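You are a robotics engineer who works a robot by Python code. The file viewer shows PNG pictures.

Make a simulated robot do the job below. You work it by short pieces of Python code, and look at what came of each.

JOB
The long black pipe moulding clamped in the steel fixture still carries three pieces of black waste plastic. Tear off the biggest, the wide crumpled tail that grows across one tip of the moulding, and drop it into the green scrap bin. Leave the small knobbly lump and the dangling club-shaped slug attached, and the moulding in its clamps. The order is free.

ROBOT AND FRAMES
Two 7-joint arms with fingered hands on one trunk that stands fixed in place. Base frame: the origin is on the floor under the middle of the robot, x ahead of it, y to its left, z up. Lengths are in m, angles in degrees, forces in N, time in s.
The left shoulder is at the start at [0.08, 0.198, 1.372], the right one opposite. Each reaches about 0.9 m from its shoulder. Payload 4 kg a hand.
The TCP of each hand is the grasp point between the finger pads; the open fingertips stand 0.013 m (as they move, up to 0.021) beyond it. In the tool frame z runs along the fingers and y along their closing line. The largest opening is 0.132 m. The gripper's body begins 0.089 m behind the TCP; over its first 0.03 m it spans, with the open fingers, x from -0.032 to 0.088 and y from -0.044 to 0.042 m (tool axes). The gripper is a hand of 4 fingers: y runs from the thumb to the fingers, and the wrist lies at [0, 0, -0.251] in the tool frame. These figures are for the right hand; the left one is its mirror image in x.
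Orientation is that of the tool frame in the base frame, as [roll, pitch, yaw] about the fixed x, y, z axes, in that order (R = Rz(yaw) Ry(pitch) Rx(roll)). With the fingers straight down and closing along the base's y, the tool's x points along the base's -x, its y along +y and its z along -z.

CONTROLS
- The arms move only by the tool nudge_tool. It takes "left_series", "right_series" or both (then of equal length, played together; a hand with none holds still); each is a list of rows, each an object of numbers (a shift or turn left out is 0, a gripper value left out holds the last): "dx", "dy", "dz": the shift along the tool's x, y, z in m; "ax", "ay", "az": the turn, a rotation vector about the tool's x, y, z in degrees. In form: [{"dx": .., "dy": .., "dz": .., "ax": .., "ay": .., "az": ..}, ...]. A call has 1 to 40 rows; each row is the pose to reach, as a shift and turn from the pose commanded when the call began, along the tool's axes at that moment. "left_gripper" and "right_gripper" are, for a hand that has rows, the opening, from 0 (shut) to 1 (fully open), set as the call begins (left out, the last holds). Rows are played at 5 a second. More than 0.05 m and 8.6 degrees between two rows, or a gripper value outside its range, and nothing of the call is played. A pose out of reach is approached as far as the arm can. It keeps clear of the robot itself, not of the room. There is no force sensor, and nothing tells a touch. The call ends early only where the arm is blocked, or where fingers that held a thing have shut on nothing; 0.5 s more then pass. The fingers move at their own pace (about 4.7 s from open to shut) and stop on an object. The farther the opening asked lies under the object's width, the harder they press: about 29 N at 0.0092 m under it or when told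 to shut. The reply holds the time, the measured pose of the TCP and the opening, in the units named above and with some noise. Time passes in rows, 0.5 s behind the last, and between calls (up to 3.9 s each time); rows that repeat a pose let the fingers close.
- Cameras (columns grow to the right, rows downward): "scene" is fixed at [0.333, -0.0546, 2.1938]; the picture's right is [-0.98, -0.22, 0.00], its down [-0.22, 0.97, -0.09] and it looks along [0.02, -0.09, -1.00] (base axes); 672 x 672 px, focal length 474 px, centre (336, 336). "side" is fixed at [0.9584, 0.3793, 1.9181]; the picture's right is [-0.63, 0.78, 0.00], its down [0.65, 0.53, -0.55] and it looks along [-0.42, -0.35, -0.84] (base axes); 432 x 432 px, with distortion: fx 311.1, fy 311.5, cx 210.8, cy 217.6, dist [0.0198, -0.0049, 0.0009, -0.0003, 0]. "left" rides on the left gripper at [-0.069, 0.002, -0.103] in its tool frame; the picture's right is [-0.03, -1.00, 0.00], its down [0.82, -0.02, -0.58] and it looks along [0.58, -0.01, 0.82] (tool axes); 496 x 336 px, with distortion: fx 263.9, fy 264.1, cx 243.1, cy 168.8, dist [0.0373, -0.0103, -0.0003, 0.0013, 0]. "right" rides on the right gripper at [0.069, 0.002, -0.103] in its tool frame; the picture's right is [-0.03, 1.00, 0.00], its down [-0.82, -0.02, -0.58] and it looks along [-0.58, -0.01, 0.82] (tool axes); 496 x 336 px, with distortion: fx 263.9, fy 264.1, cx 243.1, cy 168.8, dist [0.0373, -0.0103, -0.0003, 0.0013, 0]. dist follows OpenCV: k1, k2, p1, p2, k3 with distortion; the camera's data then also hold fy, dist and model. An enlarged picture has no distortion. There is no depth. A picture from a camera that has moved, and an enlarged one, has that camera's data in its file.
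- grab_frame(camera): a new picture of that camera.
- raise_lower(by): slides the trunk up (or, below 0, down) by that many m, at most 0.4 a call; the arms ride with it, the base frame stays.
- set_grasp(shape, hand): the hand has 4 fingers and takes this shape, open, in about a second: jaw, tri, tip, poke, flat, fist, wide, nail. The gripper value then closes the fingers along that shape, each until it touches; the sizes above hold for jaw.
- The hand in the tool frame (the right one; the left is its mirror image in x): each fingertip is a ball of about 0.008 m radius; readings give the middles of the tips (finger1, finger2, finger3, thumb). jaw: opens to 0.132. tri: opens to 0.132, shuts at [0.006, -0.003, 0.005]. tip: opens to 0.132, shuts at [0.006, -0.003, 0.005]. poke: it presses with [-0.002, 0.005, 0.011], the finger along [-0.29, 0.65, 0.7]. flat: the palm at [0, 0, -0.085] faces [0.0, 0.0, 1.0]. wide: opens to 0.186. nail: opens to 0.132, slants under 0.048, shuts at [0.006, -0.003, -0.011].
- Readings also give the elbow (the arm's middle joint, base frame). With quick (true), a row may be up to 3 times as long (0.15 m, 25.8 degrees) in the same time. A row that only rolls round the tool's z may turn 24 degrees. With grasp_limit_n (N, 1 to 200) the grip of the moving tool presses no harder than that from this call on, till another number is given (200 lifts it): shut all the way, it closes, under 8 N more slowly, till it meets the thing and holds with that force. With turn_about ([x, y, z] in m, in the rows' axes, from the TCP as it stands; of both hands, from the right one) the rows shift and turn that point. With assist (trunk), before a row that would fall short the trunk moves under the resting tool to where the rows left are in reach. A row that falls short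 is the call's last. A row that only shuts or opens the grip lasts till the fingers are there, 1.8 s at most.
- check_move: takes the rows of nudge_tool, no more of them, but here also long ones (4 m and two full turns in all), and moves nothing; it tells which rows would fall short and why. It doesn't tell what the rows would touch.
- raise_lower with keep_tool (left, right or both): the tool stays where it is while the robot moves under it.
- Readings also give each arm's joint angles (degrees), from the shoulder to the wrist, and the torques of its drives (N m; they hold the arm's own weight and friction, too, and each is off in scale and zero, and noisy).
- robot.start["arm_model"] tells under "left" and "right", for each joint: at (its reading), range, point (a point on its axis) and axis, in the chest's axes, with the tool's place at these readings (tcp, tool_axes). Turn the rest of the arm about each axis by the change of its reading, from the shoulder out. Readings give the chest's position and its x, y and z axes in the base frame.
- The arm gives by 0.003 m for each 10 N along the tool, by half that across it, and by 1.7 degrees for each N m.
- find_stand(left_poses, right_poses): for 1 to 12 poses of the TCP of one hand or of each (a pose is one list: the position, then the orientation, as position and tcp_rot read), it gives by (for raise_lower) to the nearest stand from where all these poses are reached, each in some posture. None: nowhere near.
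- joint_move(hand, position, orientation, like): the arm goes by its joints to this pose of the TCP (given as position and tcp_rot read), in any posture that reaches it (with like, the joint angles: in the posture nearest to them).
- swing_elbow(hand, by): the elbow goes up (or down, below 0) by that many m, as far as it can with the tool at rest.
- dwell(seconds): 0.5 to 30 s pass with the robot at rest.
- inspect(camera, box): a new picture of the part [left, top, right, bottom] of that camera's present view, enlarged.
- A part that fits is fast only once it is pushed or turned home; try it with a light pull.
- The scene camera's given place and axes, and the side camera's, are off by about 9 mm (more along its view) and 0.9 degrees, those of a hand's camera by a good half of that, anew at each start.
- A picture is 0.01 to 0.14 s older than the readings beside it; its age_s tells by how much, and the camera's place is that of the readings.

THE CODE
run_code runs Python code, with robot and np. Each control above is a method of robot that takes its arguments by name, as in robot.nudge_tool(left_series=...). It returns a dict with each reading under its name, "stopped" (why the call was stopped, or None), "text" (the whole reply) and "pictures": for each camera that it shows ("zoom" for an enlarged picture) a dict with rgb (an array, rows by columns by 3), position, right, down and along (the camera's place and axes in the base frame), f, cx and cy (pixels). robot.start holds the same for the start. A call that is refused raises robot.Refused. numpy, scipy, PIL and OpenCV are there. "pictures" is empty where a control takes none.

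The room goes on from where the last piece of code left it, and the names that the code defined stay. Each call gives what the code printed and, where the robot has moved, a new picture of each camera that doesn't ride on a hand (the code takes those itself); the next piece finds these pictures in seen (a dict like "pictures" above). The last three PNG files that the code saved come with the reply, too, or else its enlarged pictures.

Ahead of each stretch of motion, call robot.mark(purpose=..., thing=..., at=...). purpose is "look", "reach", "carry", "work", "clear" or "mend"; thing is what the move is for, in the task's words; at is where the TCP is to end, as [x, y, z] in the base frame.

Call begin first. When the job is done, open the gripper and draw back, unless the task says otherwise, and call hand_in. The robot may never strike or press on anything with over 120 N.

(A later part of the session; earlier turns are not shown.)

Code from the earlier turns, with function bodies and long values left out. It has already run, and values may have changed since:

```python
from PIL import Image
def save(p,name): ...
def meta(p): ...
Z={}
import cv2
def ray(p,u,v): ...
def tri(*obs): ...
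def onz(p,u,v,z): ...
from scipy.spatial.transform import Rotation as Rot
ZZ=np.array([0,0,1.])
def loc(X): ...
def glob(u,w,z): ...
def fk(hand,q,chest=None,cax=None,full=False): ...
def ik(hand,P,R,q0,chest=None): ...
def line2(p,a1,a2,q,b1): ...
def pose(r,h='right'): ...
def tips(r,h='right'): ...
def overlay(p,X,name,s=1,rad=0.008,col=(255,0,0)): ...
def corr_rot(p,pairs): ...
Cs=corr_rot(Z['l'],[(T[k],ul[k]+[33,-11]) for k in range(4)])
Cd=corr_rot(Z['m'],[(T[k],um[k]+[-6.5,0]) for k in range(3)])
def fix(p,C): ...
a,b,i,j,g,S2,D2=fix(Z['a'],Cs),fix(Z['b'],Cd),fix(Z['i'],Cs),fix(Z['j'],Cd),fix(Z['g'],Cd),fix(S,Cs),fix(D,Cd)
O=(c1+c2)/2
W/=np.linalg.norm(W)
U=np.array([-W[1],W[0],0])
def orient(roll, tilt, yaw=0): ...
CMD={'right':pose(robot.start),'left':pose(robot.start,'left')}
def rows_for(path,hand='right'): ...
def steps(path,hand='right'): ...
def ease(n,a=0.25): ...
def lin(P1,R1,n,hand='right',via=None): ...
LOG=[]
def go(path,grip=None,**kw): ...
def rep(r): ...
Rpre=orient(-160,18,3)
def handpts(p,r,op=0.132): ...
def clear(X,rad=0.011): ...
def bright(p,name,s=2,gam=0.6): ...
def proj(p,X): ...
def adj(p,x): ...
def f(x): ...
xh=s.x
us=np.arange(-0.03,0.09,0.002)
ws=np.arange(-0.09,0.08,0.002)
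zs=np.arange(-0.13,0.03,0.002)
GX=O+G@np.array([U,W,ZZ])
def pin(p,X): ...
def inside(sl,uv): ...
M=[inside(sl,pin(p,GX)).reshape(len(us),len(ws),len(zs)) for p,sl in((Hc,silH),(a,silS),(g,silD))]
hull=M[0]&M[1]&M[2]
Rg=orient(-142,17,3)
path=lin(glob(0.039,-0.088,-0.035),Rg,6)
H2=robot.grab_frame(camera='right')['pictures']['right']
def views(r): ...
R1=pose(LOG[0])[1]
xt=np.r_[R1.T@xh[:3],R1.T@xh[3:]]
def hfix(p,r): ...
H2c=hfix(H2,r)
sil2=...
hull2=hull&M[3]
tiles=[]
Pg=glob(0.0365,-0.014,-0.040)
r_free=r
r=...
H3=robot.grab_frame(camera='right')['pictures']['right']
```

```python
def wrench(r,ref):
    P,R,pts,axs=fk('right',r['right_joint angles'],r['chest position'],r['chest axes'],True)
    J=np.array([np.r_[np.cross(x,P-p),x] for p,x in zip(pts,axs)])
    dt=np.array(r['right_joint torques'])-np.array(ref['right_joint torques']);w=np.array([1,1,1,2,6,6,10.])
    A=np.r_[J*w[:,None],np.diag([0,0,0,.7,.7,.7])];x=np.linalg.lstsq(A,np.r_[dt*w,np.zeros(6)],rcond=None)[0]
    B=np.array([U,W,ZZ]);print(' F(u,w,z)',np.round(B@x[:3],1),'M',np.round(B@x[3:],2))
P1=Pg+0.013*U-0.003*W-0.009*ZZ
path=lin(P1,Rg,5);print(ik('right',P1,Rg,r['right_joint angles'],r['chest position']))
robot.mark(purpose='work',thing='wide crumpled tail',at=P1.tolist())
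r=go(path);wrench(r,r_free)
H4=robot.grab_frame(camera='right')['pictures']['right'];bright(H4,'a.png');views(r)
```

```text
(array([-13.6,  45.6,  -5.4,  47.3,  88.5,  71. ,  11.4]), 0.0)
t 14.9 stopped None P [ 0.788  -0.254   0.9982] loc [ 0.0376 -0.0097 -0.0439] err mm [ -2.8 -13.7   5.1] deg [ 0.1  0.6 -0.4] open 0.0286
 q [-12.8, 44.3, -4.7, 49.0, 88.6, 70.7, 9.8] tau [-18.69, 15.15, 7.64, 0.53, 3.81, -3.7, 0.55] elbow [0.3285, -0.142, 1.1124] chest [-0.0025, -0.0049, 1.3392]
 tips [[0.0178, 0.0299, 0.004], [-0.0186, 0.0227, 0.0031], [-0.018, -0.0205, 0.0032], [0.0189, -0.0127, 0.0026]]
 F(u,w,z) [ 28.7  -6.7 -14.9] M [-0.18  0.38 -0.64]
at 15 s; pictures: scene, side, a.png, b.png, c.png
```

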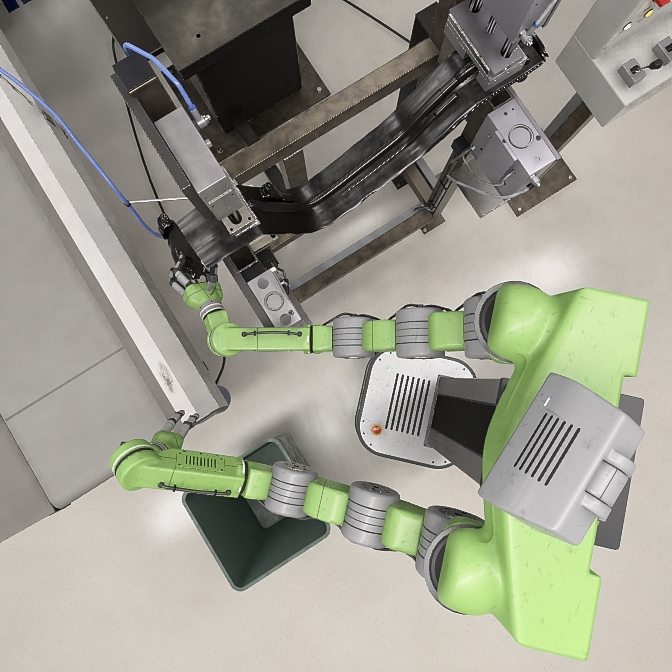

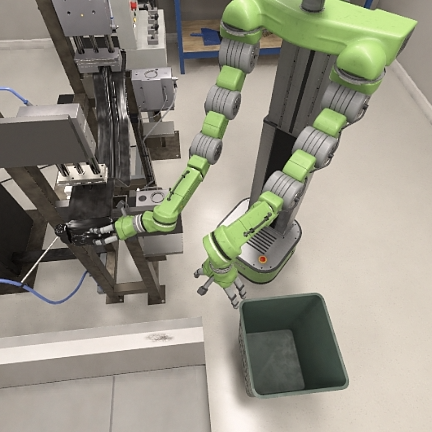

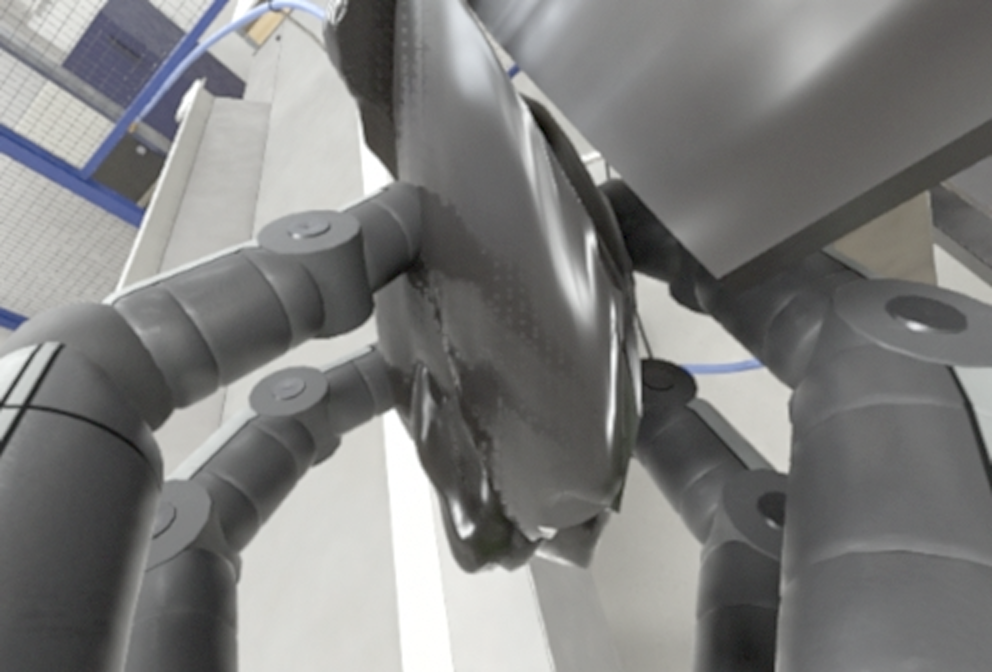

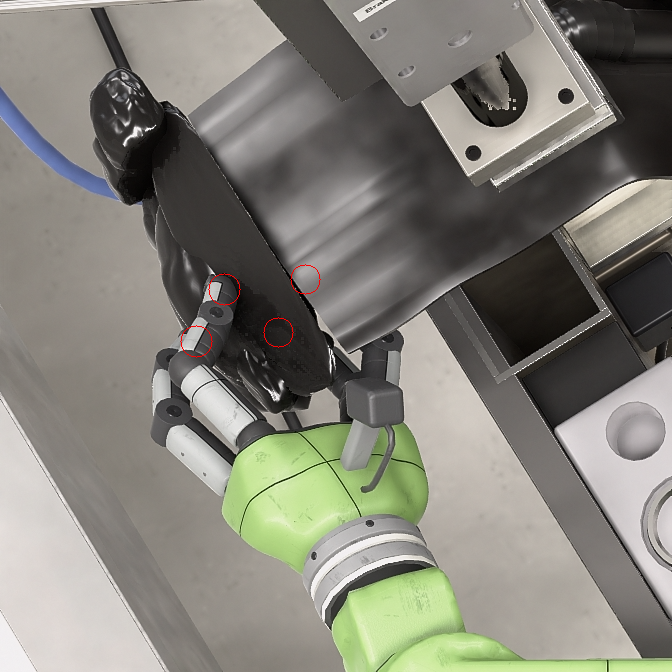

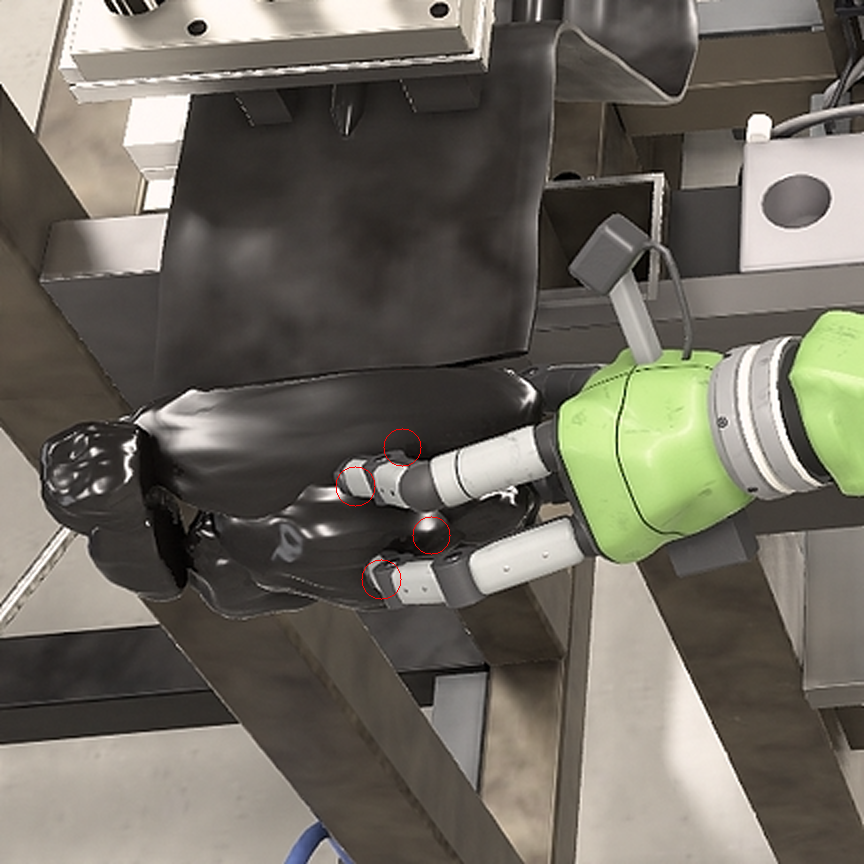

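```python
def arc(axis,c,deg,n,shift=np.zeros(3)):
    P,R=CMD['right'];out=[]
    for s in ease(n):
        Q=Rot.from_rotvec(axis/np.linalg.norm(axis)*np.radians(deg*s)).as_matrix();out.append((c+Q@(P-c)+shift*s,Q@R))
    return out
axf=Rg[:,2]
path=arc(axf,O,32,8);print(loc(path[-1][0]),ik('right',*path[-1],r['right_joint angles'],r['chest position']),clear(handpts(*path[-1],0.03)))
assert loc(path[-1][0])[2]>-0.04
robot.mark(purpose='work',thing='wide crumpled tail',at=path[-1][0].tolist())
r=go(path);wrench(r,r_free)
H4=robot.grab_frame(camera='right')['pictures']['right'];bright(H4,'a.png');views(r)
```

```text
[ 0.0694 -0.0061 -0.0168] (array([-14. ,  57.4,  -8.8,  35.8,  87. ,  70.3,  47.2]), 0.0) {'plate': 0.061, 'mould': 0.029, 'tail': -0.011, 'clamp': 0.079}
t 17.0 stopped None P [ 0.8014 -0.2468  1.0048] loc [ 0.052  -0.0048 -0.0373] err mm [-11.  -13.6 -20.5] deg [-2.   0.7 -2.7] open 0.0301
 q [-13.1, 49.9, -6.3, 44.3, 89.6, 72.4, 38.9] tau [-17.51, 45.22, 32.63, 17.77, -3.48, -9.18, 1.03] elbow [0.3446, -0.1378, 1.1359] chest [0.0016, -0.0056, 1.339]
 tips [[0.0172, 0.0369, 0.0055], [-0.0182, 0.0334, 0.0045], [-0.0182, 0.0006, -0.0054], [0.0191, -0.0061, -0.0003]]
 F(u,w,z) [40.2  9.3 20.3] M [ 0.27  0.7  -1.24]
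at 17 s; pictures: scene, side, a.png, b.png, c.png
```

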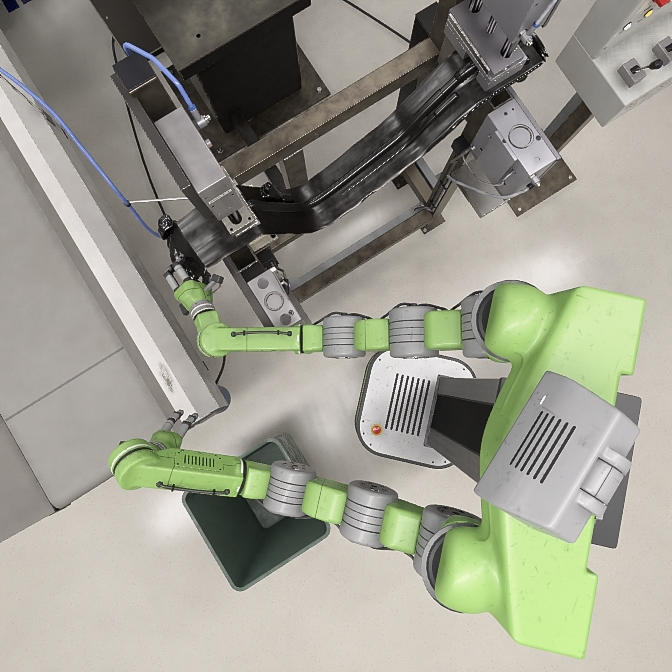

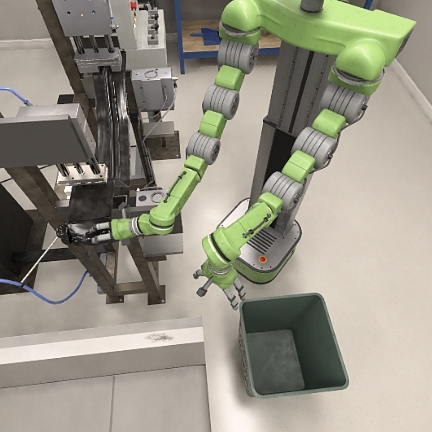

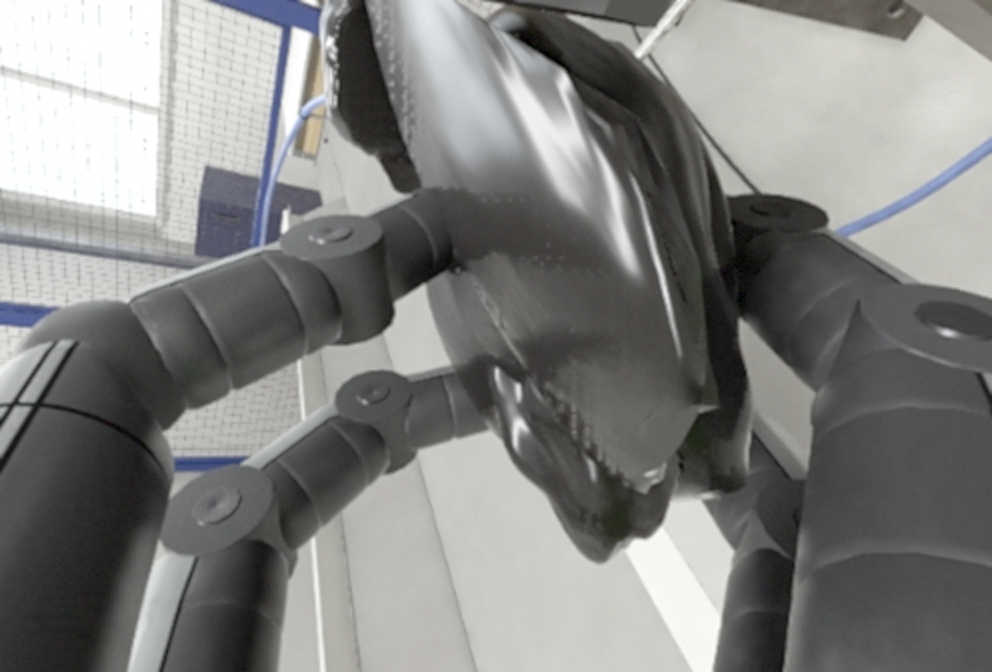

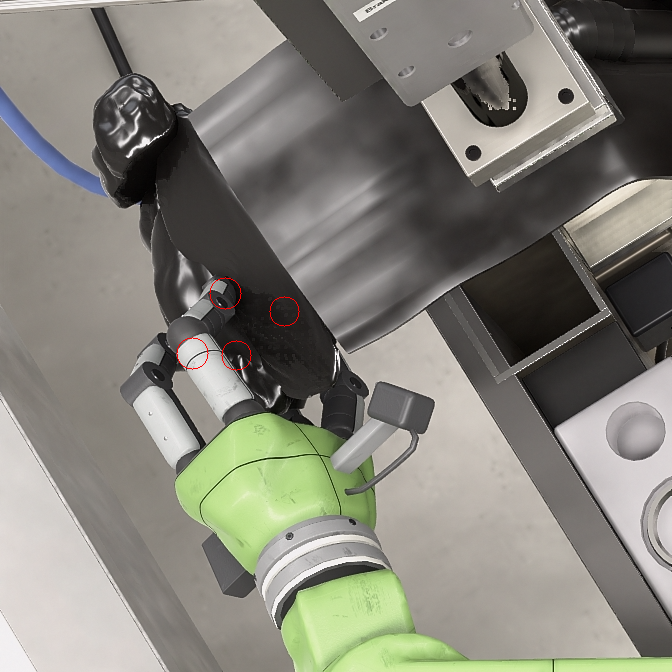

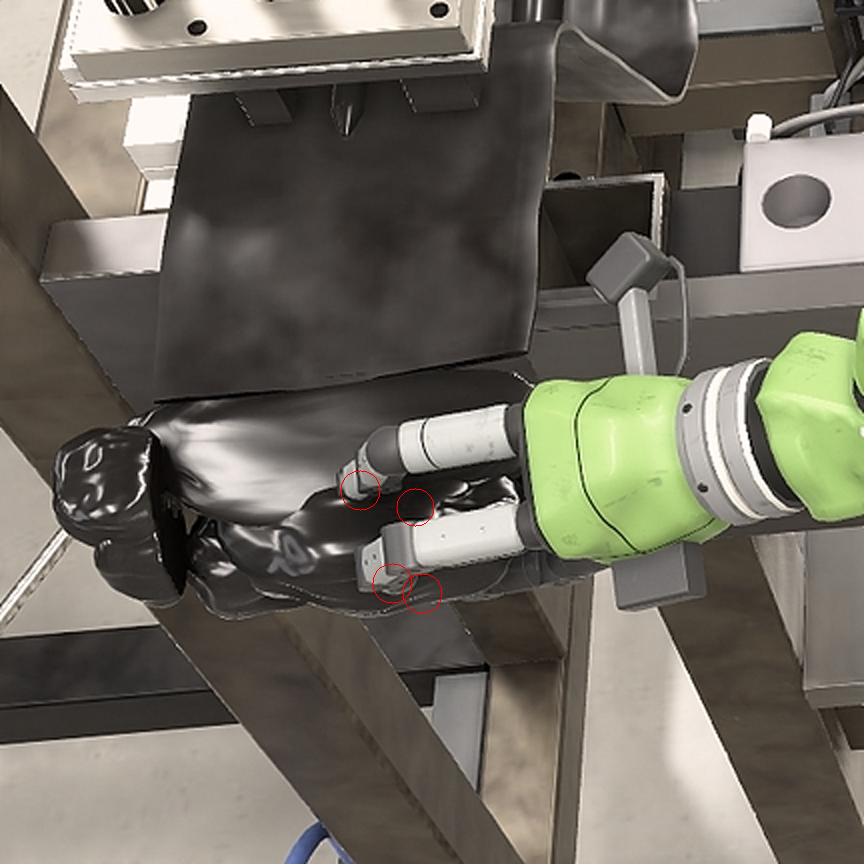

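```python
def gam(p,s): return cv2.resize(((p['rgb']/255.)**0.55*255).astype('uint8'),(s,s),interpolation=cv2.INTER_CUBIC)
A2=robot.inspect(camera='scene',box=[130,180,250,300]);rr=A2;A2=A2['pictures']['zoom'];G2=robot.inspect(camera='side',box=[50,205,122,260])['pictures']['zoom']
Image.fromarray(np.hstack([gam(Z['a'],1344)[300:1250,200:950],gam(A2,1344)[300:1250,200:950]])).save('a.png')
Image.fromarray(np.vstack([gam(Z['g'],1000)[200:780],gam(G2,1000)[200:780]])).save('b.png')
print(rr['text'])
```

```text
5.60 times; it has an f, cx and cy of its own
at 17 s; pictures: a.png, b.png
```

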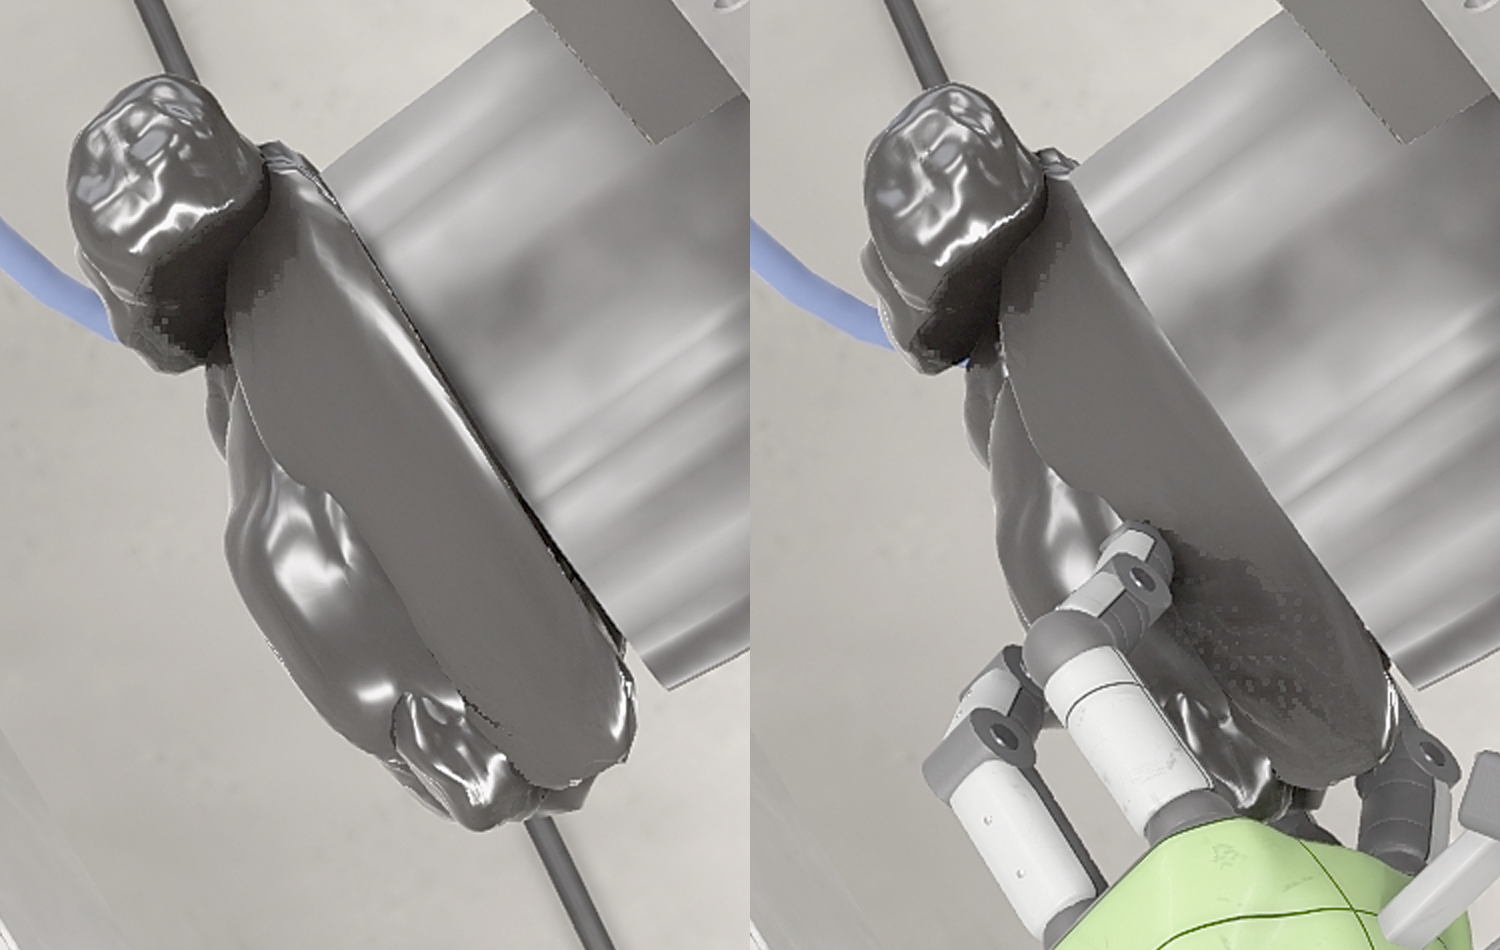

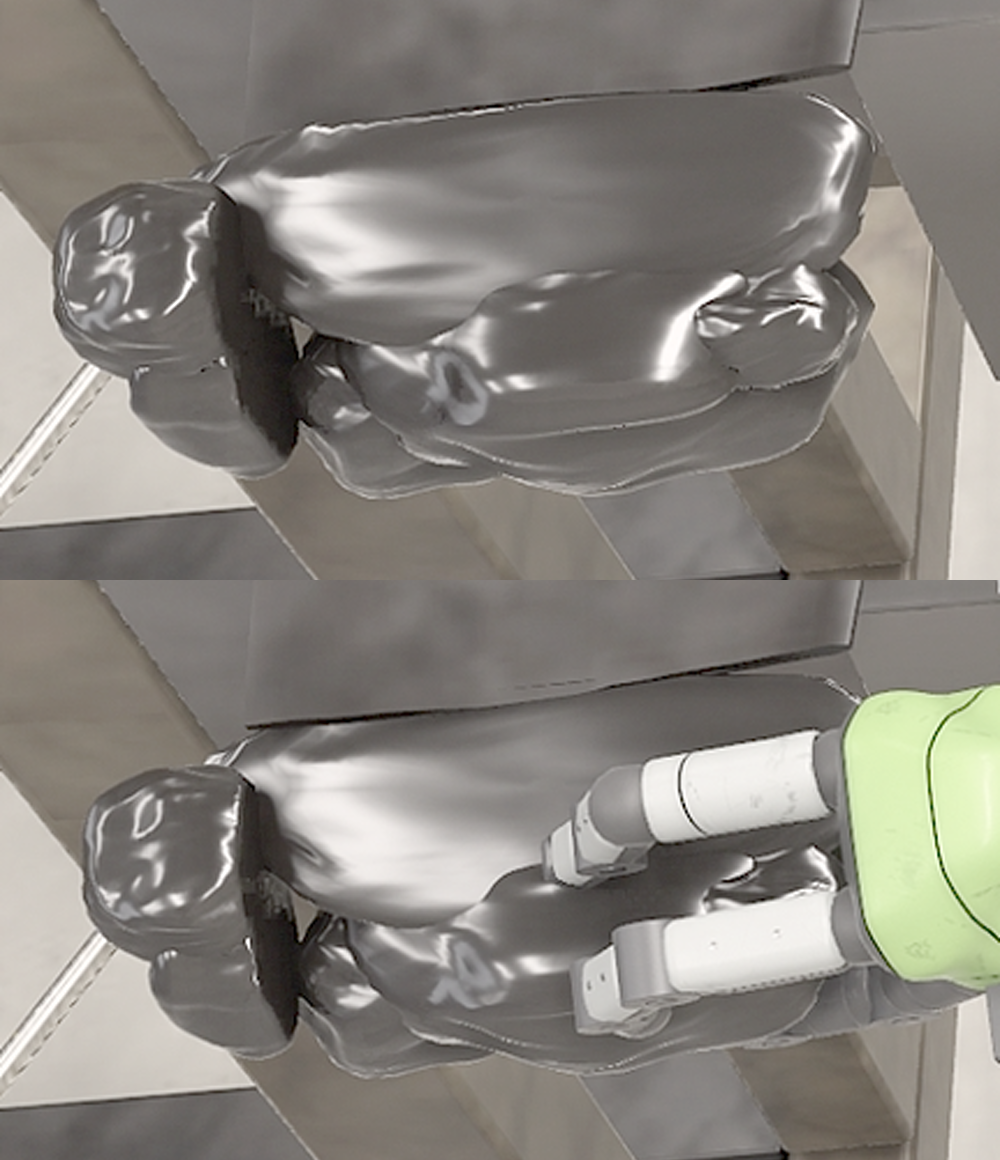

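```python
for rr in LOG[-3:]:
    print([ (loc(t)*1000).round(1).tolist() for t in tips(rr)])
print(LOG[-1]['text'])
```

```text
[[1.5, -9.9, -46.4], [29.8, -16.9, -68.5], [66.1, -5.7, -41.9], [35.6, -1.5, -19.9]]
[[2.9, -9.0, -49.0], [31.2, -15.2, -72.2], [64.6, -5.5, -46.5], [35.6, -0.8, -22.8]]
[[22.0, -10.6, -64.8], [56.2, -12.3, -74.6], [69.1, -11.1, -42.9], [36.6, -2.1, -24.8]]
clock: 17.0
left_position: [0.6804, 0.195, 1.0335]
left_tcp_rot: [180.0, -0.1, -180.0]
left_opening: 0.1318
left_shape: jaw
left_fingertips: [[-0.018, 0.0734, 0.0046], [0.0183, 0.0741, 0.0054], [0.0169, -0.0743, 0.0049], [-0.0177, -0.0741, 0.0052]]
left_joint angles: [0.3, 56.5, 4.2, 52.9, 118.2, 150.1, -152.0]
left_joint torques: [0.01, 19.53, 12.31, 6.38, -0.13, 0.15, -0.15]
left_elbow: [0.3857, 0.1989, 1.1969]
right_position: [0.8014, -0.2468, 1.0048]
right_tcp_rot: [-110.1, -21.9, -129.8]
right_opening: 0.0301
right_shape: jaw
right_fingertips: [[0.0172, 0.0369, 0.0055], [-0.0182, 0.0334, 0.0045], [-0.0182, 0.0006, -0.0054], [0.0191, -0.0061, -0.0003]]
right_joint angles: [-13.1, 49.9, -6.3, 44.3, 89.6, 72.4, 38.9]
right_joint torques: [-17.51, 45.22, 32.63, 17.77, -3.48, -9.18, 1.03]
right_elbow: [0.3446, -0.1378, 1.1359]
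right joints allow a turn about the tool's z of: [130.0, -230.0]
trunk travel left (down, up): [-0.746, 0.094]
chest position: [0.0016, -0.0056, 1.339]
chest axes: [[1.0, -0.0007, -0.0016], [0.0007, 1.0, 0.0047], [0.0016, -0.0047, 1.0]]
at 17 s; pictures: none, as the robot has not moved
```

```python
Pc,Rc=CMD['right']
axp=Rc[:,0]
if (np.cross(axp,-Rc[:,2]))[2]<0: axp=-axp
path=arc(axp,Pc,7,6,shift=0.005*U+0.009*ZZ-0.003*W);print(loc(path[-1][0]),ik('right',*path[-1],r['right_joint angles'],r_free['chest position']),clear(handpts(*path[-1],0.03)))
robot.mark(purpose='work',thing='wide crumpled tail',at=path[-1][0].tolist())
r=go(path);wrench(r,r_free);print([(loc(t)*1000).round(1).tolist() for t in tips(r)])
H4=robot.grab_frame(camera='right')['pictures']['right'];bright(H4,'a.png');views(r)
```

```text
[ 0.0744 -0.0091 -0.0078] (array([-13.9,  56.7,  -5.9,  39.3,  94.6,  76.8,  35.7]), 0.0) {'plate': 0.069, 'mould': 0.037, 'tail': -0.011, 'clamp': 0.087}
t 19.5 stopped None P [ 0.816  -0.2239  1.034 ] loc [ 0.0787 -0.0098 -0.0081] err mm [ 2.4  3.6 -0.3] deg [ 0.1 -0.1  0.3] open 0.0272
 q [-14.2, 55.7, -4.9, 40.7, 94.5, 77.7, 34.8] tau [-0.81, 20.08, 12.69, 5.52, -1.03, -0.53, -0.13] elbow [0.3613, -0.1257, 1.1645] chest [0.0055, 0.0013, 1.3393]
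 tips [[0.0173, 0.0315, 0.0046], [-0.0186, 0.0209, 0.004], [-0.0177, -0.0059, -0.0033], [0.0188, -0.0113, 0.0022]]
 F(u,w,z) [-0.6 -1.6  3.9] M [ 0.55 -0.09 -0.04]
[[52.1, -17.5, -31.4], [89.4, -15.5, -33.6], [97.6, -11.3, -7.4], [64.3, -2.3, 6.8]]
at 20 s; pictures: scene, side, a.png, b.png, c.png
```

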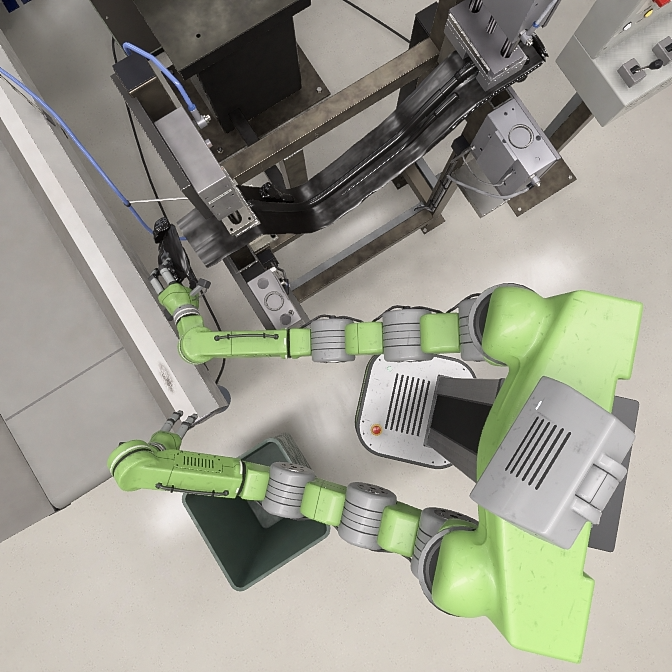

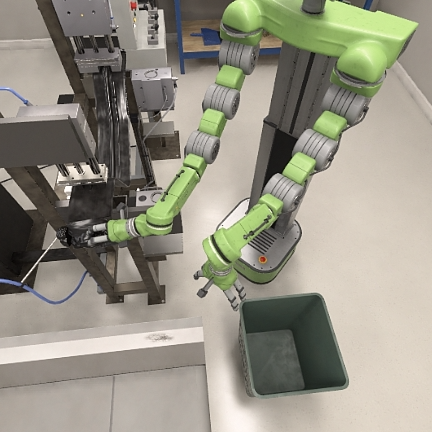

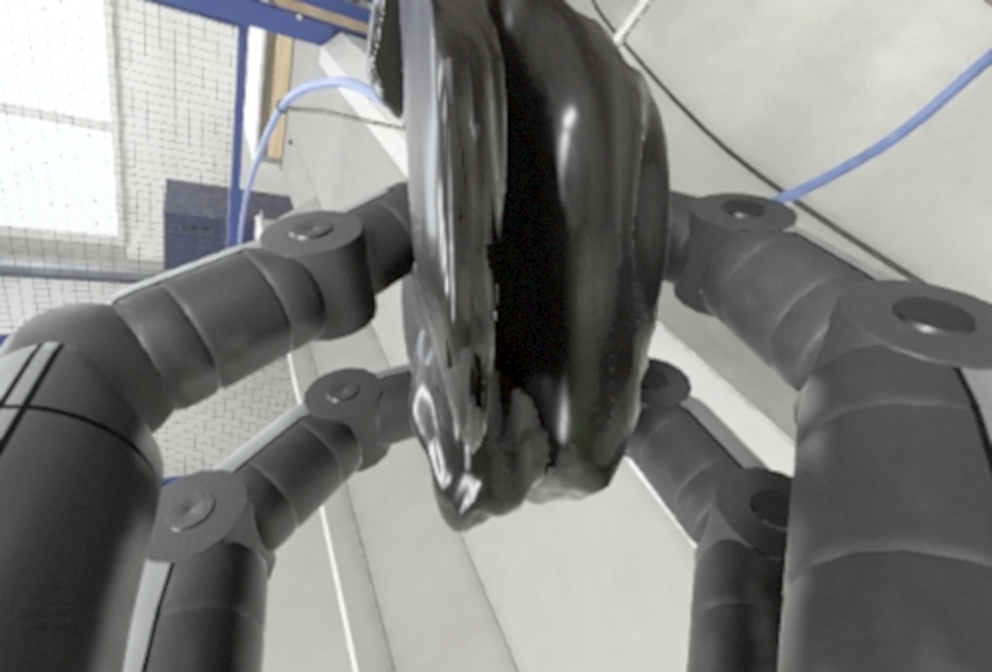

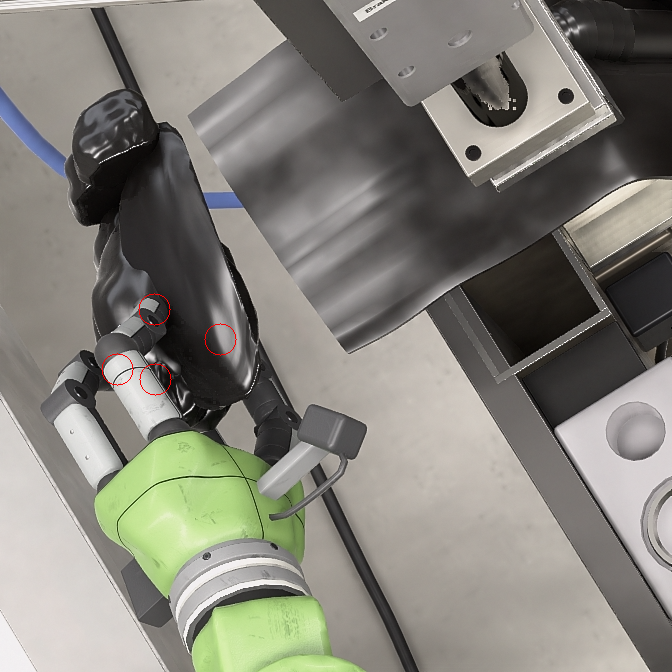

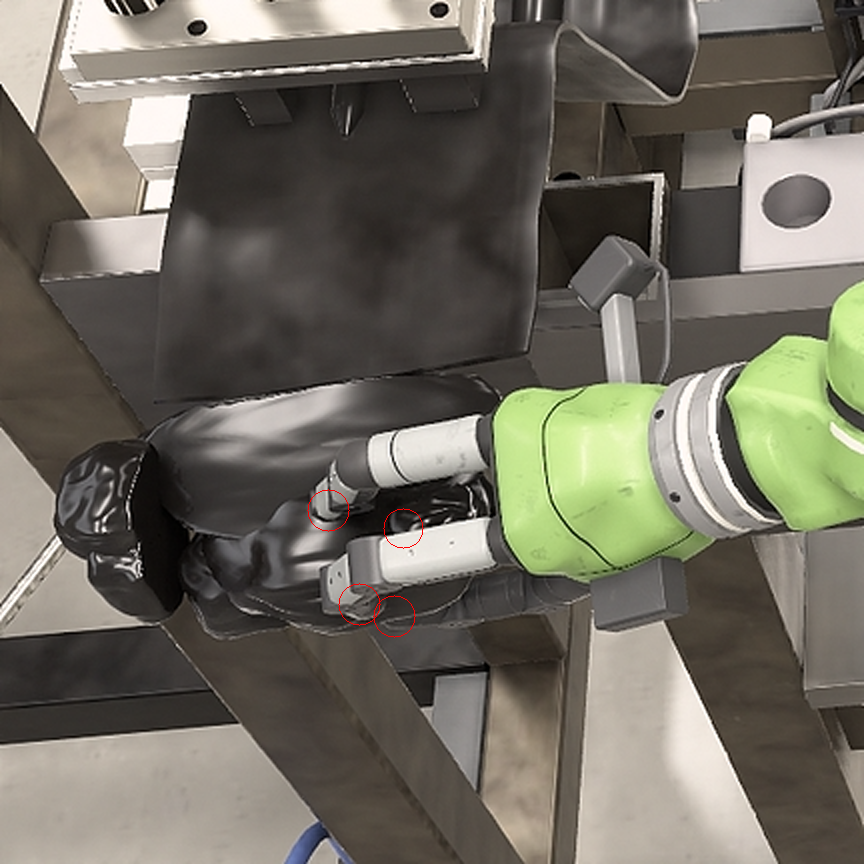

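```python
Pn,Rn=pose(r);Pc,Rc=CMD['right'];CMD['right']=(Pn,Rc);Pc=Pn
ch=r['chest position'];sh=np.array([0.08,-0.197,ch[2]])
wr=Pc-0.251*Rc[:,2];d=wr-sh;az0=np.degrees(np.arctan2(d[1],d[0]));h0=np.hypot(*d[:2]);dz0=d[2]
zt=Rc[:,2];tilt0=np.degrees(-np.arcsin(zt[2]));yaw0=np.degrees(np.arctan2(-zt@U,zt@W));B=orient(0,tilt0,yaw0);roll0=np.degrees(np.arctan2(-Rc[:,1]@B[:,0],Rc[:,1]@B[:,1]))
print(wr,az0,h0,dz0,tilt0,yaw0,roll0,np.abs(orient(roll0,tilt0,yaw0)-Rc).max())
azW=np.degrees(np.arctan2(W[1],W[0]))
def ss(s,a_,b_): t=np.clip((s-a_)/(b_-a_),0,1);return t*t*(3-2*t)
path=[]
for s in ease(32,0.2):
    az=np.radians(az0+(57.5-az0)*s);h=h0+(0.485-h0)*(1-(1-s)**2.5);dz=dz0+(-0.39-dz0)*ss(s,0.03,0.8)
    k=0.5*ss(s,0.0,1)+0.5*s**1.5
    R=orient(roll0+(-175-roll0)*k,tilt0+(32-tilt0)*k,yaw0+((azW-56)-yaw0)*k)
    path.append((sh+[h*np.cos(az),h*np.sin(az),dz]+0.251*R[:,2],R))
print(steps(path))
_,_,lp,_=fk('left',r['left_joint angles'],ch,full=True);lP,lR=pose(r,'left')
def seg(a_,b_,n=8): return a_+np.linspace(0,1,n)[:,None]*(b_-a_)
Larm=np.r_[seg(lp[1],lp[2]),seg(lp[2],lp[3]),seg(lp[3],lp[4]),seg(lp[4],lp[5]),seg(lp[5],lP+[0,0,0.03]),[lP+[0,-0.04,0.03],lP+[0,0.04,0.03],lP+[-0.03,0,0.12]]]
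q=r['right_joint angles']
for p,R in path[1::2]:
    q,e=ik('right',p,R,q,ch);_,_,pts,_=fk('right',q,ch,full=True)
    arm=np.r_[seg(pts[2],pts[3]),seg(pts[3],pts[4]),seg(pts[4],pts[5]),seg(pts[5],p)];tail=seg(p,p+0.09*R[:,2])
    dl=np.linalg.norm(np.r_[arm,tail][:,None]-Larm[None],axis=2).min()-0.125
    print(q,e,np.round(p,3),'left',round(dl,3),'arm-plate',clear(arm,0.06)['plate'],'tail',clear(tail,0.05)['plate'],clear(tail,0.05)['mould'])
print(robot.check_move(right_series=rows_for(path))['text'])
```

```text
[ 0.66423147 -0.05097847  1.13432675] 14.032889770790769 0.6022032052519071 -0.20497325037444125 23.559935785152337 5.606265185661518 -110.90497109600364 3.3306690738754696e-16
(np.float64(0.03589276987530379), np.float64(7.442443653151199))
[-14.6  56.5  -5.5  39.3  94.3  77.6  35.4] 0.0 [ 0.811 -0.219  1.034] left 0.092 arm-plate 0.054 tail 0.052 0.027
[-16.2  51.7  -3.3  45.1  94.4  80.3  31.1] 0.0 [ 0.8   -0.204  1.033] left 0.082 arm-plate 0.057 tail 0.057 0.031
[-18.8  46.1  -1.   51.6  95.1  82.1  25.8] 0.0 [ 0.784 -0.175  1.027] left 0.068 arm-plate 0.064 tail 0.071 0.043
[-22.2  40.8   0.2  56.6  97.   80.7  20.7] 0.0 [ 0.77  -0.133  1.011] left 0.053 arm-plate 0.065 tail 0.094 0.069
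[-25.6  37.    0.3  59.2 100.2  76.2  16.6] 0.0 [ 0.758 -0.086  0.987] left 0.041 arm-plate 0.072 tail 0.121 0.112
[-29.   34.4  -0.3  60.  104.   69.5  12.6] 0.0 [ 0.747 -0.034  0.959] left 0.028 arm-plate 0.085 tail 0.151 0.169
[-32.4  32.8  -1.5  59.  108.   61.1   8.5] 0.0 [0.733 0.023 0.928] left 0.02 arm-plate 0.102 tail 0.183 0.232
[-35.8  32.3  -3.   56.7 112.   51.9   3.8] 0.0 [0.713 0.083 0.897] left 0.024 arm-plate 0.124 tail 0.213 0.298
[-39.2  32.6  -4.5  53.4 115.8  42.4  -1.9] 0.0 [0.687 0.143 0.869] left 0.046 arm-plate 0.148 tail 0.243 0.366
[-42.6  33.4  -5.6  49.8 120.2  33.4  -9.2] 0.0 [0.653 0.201 0.845] left 0.078 arm-plate 0.172 tail 0.279 0.432
[-46.   33.7  -5.7  46.7 126.9  25.8 -20.3] 0.0 [0.614 0.255 0.829] left 0.109 arm-plate 0.195 tail 0.318 0.493
[-49.3  32.3  -3.1  44.8 139.1  21.1 -38.3] 0.0 [0.57  0.303 0.822] left 0.115 arm-plate 0.212 tail 0.358 0.548
[-52.7  30.4   0.3  43.2 153.9  18.9 -59.5] 0.0 [0.524 0.343 0.819] left 0.114 arm-plate 0.228 tail 0.396 0.599
[-55.4  25.5  14.3  31.5 163.   15.4 -71.7] 0.0 [0.488 0.37  0.818] left 0.112 arm-plate 0.241 tail 0.425 0.634
[-57.   24.5  28.8  10.9 163.    7.3 -70.1] 0.0 [0.466 0.384 0.817] left 0.102 arm-plate 0.255 tail 0.441 0.654
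[-57.5  25.2  30.3   6.9 163.    5.4 -70. ] 0.0 [0.46  0.389 0.816] left 0.1 arm-plate 0.258 tail 0.446 0.661
every row is in reach
right fingertips at the last pose, as now bent (base frame): [[0.492, 0.376, 0.827], [0.47, 0.368, 0.798], [0.445, 0.379, 0.803], [0.457, 0.4, 0.832]]
at 20 s; pictures: scene, side
```

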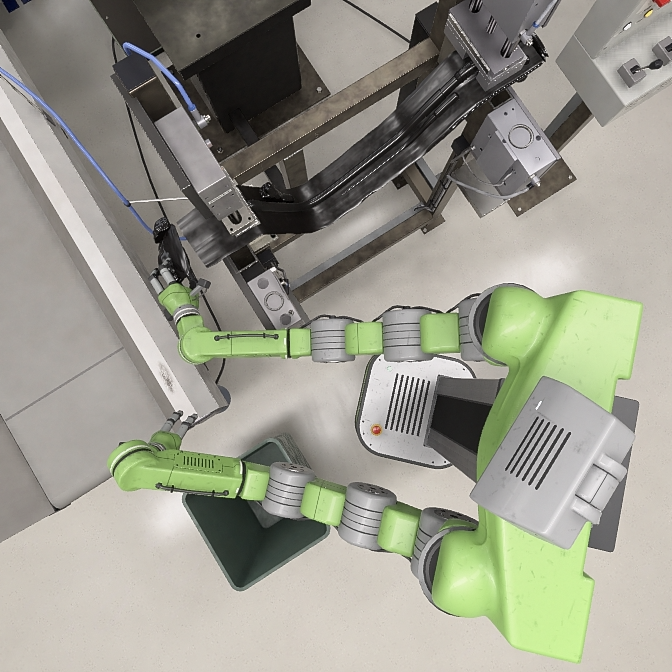

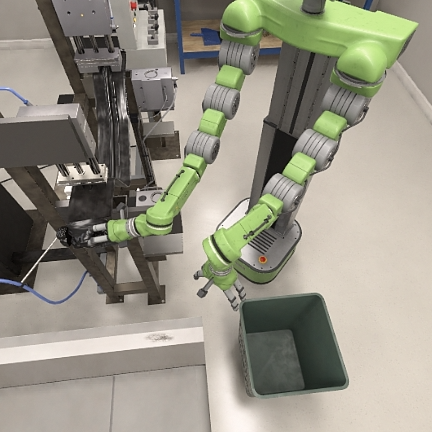

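```python
from scipy.interpolate import PchipInterpolator as PC
fh=PC([0,0.2,0.45,1],[h0,0.535,0.475,0.52]);fz=PC([0,0.15,0.35,0.6,1],[dz0,-0.235,-0.315,-0.365,-0.355])
path=[]
for s in np.clip(ease(34,0.22),0,1):
    az=np.radians(az0+(60.5-az0)*s);h=float(fh(s));dz=float(fz(s))
    k=0.5*ss(s,0.0,1)+0.5*s**1.5
    R=orient(roll0+(-172-roll0)*k,tilt0+(42-tilt0)*k,yaw0+((azW-43)-yaw0)*k)
    path.append((sh+[h*np.cos(az),h*np.sin(az),dz]+0.251*R[:,2],R))
print(steps(path))
q=r['right_joint angles'];np.set_printoptions(suppress=True)
for p,R in path[1::2]:
    q,e=ik('right',p,R,q,ch);_,_,pts,_=fk('right',q,ch,full=True)
    arm=np.r_[seg(pts[2],pts[3]),seg(pts[3],pts[4]),seg(pts[4],pts[5]),seg(pts[5],p)];tail=seg(p,p+0.09*R[:,2])
    dl=np.linalg.norm(np.r_[arm,tail][:,None]-Larm[None],axis=2).min()-0.125
    print(q,e,np.round(p,3),'left',round(dl,3),'arm-plate',clear(arm,0.06)['plate'],'tail',clear(tail,0.05)['plate'],clear(tail,0.05)['mould'])
print(robot.check_move(right_series=rows_for(path))['text'])
print([onz(D2,*t,0.505) for t in [(349,386),(240,300),(250,397),(321,293)]])
```

```text
(np.float64(0.03140446765300142), np.float64(6.701488667428089))
[-14.5  56.5  -5.6  39.2  94.2  77.5  35.6] 0.0 [ 0.811 -0.22   1.033] left 0.093 arm-plate 0.053 tail 0.051 0.026
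[-15.9  51.6  -3.7  44.9  94.3  80.   32.1] 0.0 [ 0.798 -0.207  1.028] left 0.083 arm-plate 0.052 tail 0.052 0.028
[-18.3  45.4  -1.6  51.7  94.6  82.4  27.7] 0.0 [ 0.779 -0.185  1.017] left 0.07 arm-plate 0.053 tail 0.058 0.033
[-21.5  39.   -0.1  58.   95.8  82.9  23.2] 0.0 [ 0.756 -0.151  0.996] left 0.06 arm-plate 0.054 tail 0.072 0.052
[-25.   33.9  -0.3  61.4  98.   79.9  20.7] 0.0 [ 0.735 -0.111  0.961] left 0.058 arm-plate 0.059 tail 0.087 0.095
[-28.5  29.3  -1.   63.7 101.   74.9  18.2] 0.0 [ 0.712 -0.07   0.922] left 0.067 arm-plate 0.062 tail 0.101 0.149
[-32.   25.9  -1.4  65.4 104.9  69.7  13.3] 0.0 [ 0.691 -0.026  0.893] left 0.075 arm-plate 0.074 tail 0.119 0.204
[-35.5  25.7  -2.5  63.4 108.8  63.2   8.7] 0.0 [0.676 0.027 0.866] left 0.077 arm-plate 0.102 tail 0.147 0.265
[-39.   27.   -3.6  60.  113.   56.5   2.7] 0.0 [0.66  0.083 0.845] left 0.081 arm-plate 0.137 tail 0.179 0.326
[-42.5  27.5  -3.6  58.4 118.6  51.6  -7. ] 0.0 [0.638 0.139 0.833] left 0.09 arm-plate 0.171 tail 0.216 0.383
[-46.   27.9  -3.2  57.2 125.   47.9 -18.7] 0.0 [0.611 0.192 0.827] left 0.102 arm-plate 0.195 tail 0.257 0.438
[-49.5  28.8  -2.9  55.3 131.4  44.8 -30.5] 0.0 [0.579 0.243 0.822] left 0.096 arm-plate 0.213 tail 0.3 0.492
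[-53.   30.6  -2.8  52.6 137.3  42.3 -41.7] 0.0 [0.545 0.29  0.818] left 0.091 arm-plate 0.229 tail 0.343 0.545
[-56.3  33.4  -3.2  48.9 141.8  40.3 -50.6] 0.0 [0.513 0.332 0.816] left 0.089 arm-plate 0.245 tail 0.385 0.593
[-58.6  36.3  -3.8  45.3 144.3  38.8 -55.5] 0.0 [0.49  0.36  0.816] left 0.086 arm-plate 0.257 tail 0.415 0.625
[-60.   38.5  -4.4  42.6 145.3  37.6 -57.6] 0.0 [0.477 0.377 0.816] left 0.084 arm-plate 0.266 tail 0.433 0.645
[-60.5  39.4  -4.7  41.5 145.5  37.2 -58.2] 0.0 [0.472 0.383 0.816] left 0.083 arm-plate 0.269 tail 0.439 0.651
every row is in reach
right fingertips at the last pose, as now bent (base frame): [[0.503, 0.363, 0.824], [0.476, 0.358, 0.799], [0.455, 0.376, 0.806], [0.477, 0.395, 0.83]]
[array([0.5107, 0.7362, 0.505 ]), array([0.504 , 0.1947, 0.505 ]), array([0.7916, 0.4517, 0.505 ]), array([0.2375, 0.4689, 0.505 ])]
at 20 s; pictures: scene, side
```

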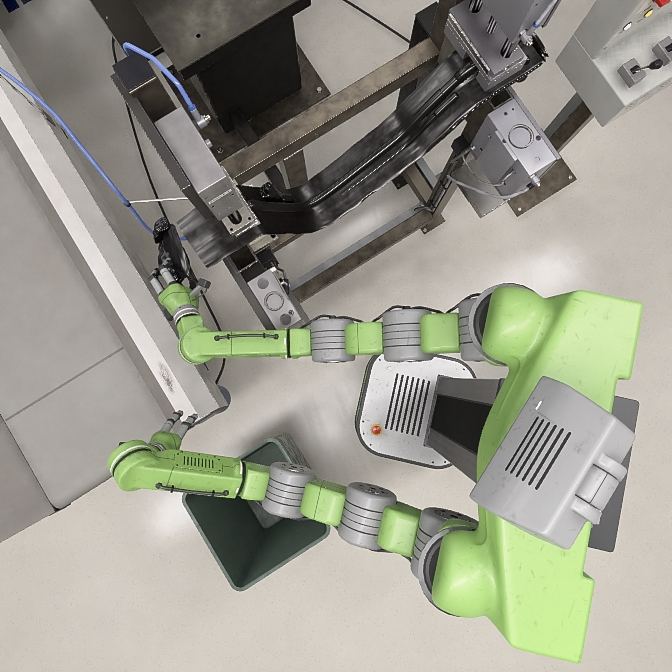

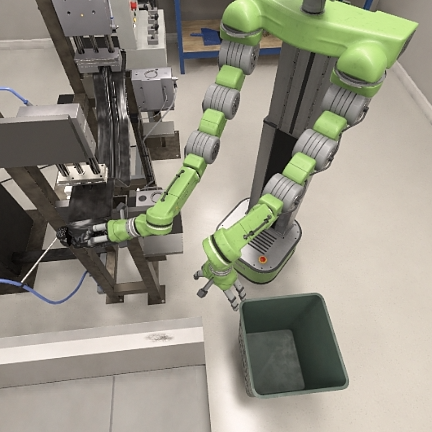

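```python
print('platform',tri((S2,222,407),(D2,203,318)),tri((S2,228,405),(D2,203,318)),tri((S2,199,418),(D2,205,360)),tri((S2,219,407),(D2,204,343)))
for z in(0.7,0.75,0.8,0.85): print('shelf',z,loc(onz(j,380,352.5,z)),loc(onz(j,210,367.5,z)),proj(S2,onz(j,380,352.5,z)))
print('plate bottom',[loc(onz(j,230/2,588/2,z)) for z in (0.75,0.8,0.85)])
Z['p']=robot.inspect(camera='scene',box=[170,300,330,460])['pictures']['zoom'];save(Z['p'],'a.png')
Z['q']=robot.inspect(camera='side',box=[130,230,270,370])['pictures']['zoom'];bright(Z['q'],'b.png',2,1)
```

```text
platform (array([0.6977, 0.1336, 0.616 ]), [0.0017, 0.0017]) (array([0.6892, 0.1266, 0.5758]), [0.0009, 0.0009]) (array([0.8015, 0.2167, 0.4585]), [0.0104, 0.0104]) (array([0.7471, 0.1655, 0.4288]), [0.0104, 0.0104])
shelf 0.7 [-0.0122 -0.2898 -0.3421] [-0.0184 -0.1198 -0.3421] [[278.6182358  347.44982465]]
shelf 0.75 [ 0.0136 -0.2909 -0.2921] [ 0.0075 -0.1279 -0.2921] [[269.59347829 351.4786729 ]]
shelf 0.8 [ 0.0394 -0.2921 -0.2421] [ 0.0336 -0.1361 -0.2421] [[259.90375874 355.83388814]]
shelf 0.85 [ 0.0652 -0.2932 -0.1921] [ 0.0597 -0.1442 -0.1921] [[249.49026974 360.48381118]]
plate bottom [array([-0.0864, -0.0364, -0.2921]), array([-0.0563, -0.0485, -0.2421]), array([-0.0262, -0.0606, -0.1921])]
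at 20 s; pictures: a.png, b.png
```

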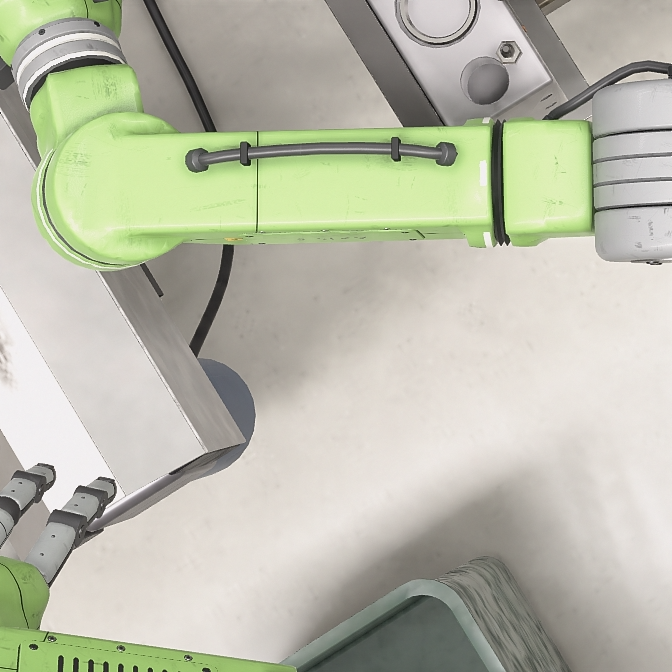

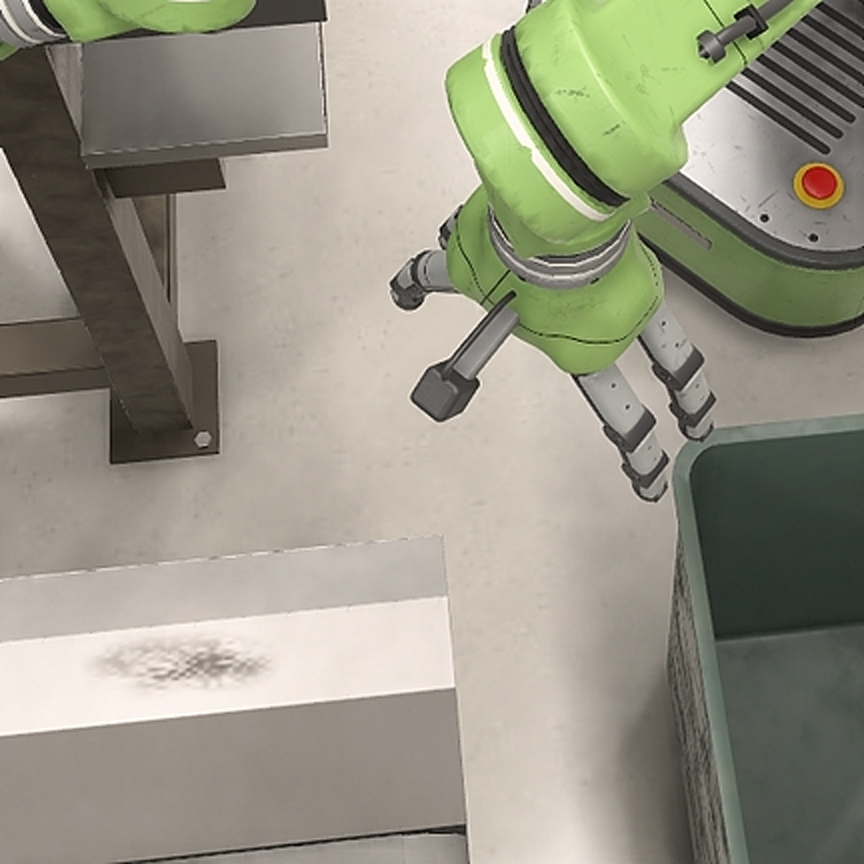

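```python
pp,qq=fix(Z['p'],Cs),fix(Z['q'],Cd)
top=[tri((pp,*s),(qq,t[0]/2,t[1]/2)) for s,t in[((205,453),(442,536)),((167,473),(447,597)),((118,492),(455,688))]];print(top)
if max(t[0][2] for t in top)<0.675:
    robot.mark(purpose='carry',thing='wide crumpled tail',at=path[-1][0].tolist())
    r=go(path)
    H5=robot.grab_frame(camera='right')['pictures']['right'];bright(H5,'a.png')
```

```text
[(array([0.7017, 0.1333, 0.6455]), [0.0005, 0.0005]), (array([0.7284, 0.1576, 0.6347]), [0.0011, 0.0011]), (array([0.767, 0.189, 0.606]), [0.0064, 0.0064])]
t 27.8 stopped None P [0.4714 0.3774 0.818 ] loc [ 0.2821 -0.6723 -0.2241] err mm [-1.1 -5.4  1.7] deg [ 0.2 -0.1 -0. ] open 0.0283
 q [-60.6, 33.4, 2.1, 43.6, 146.2, 40.1, -60.8] tau [-0.56, 17.46, 11.22, 4.75, -0.43, -0.87, 0.05] elbow [0.1905, -0.0072, 1.0799] chest [0.004, 0.0012, 1.3358]
 tips [[0.0177, 0.0343, 0.006], [-0.0167, 0.0242, 0.007], [-0.0184, -0.0058, -0.0064], [0.0189, -0.007, -0.0004]]
at 28 s; pictures: scene, side, a.png
```

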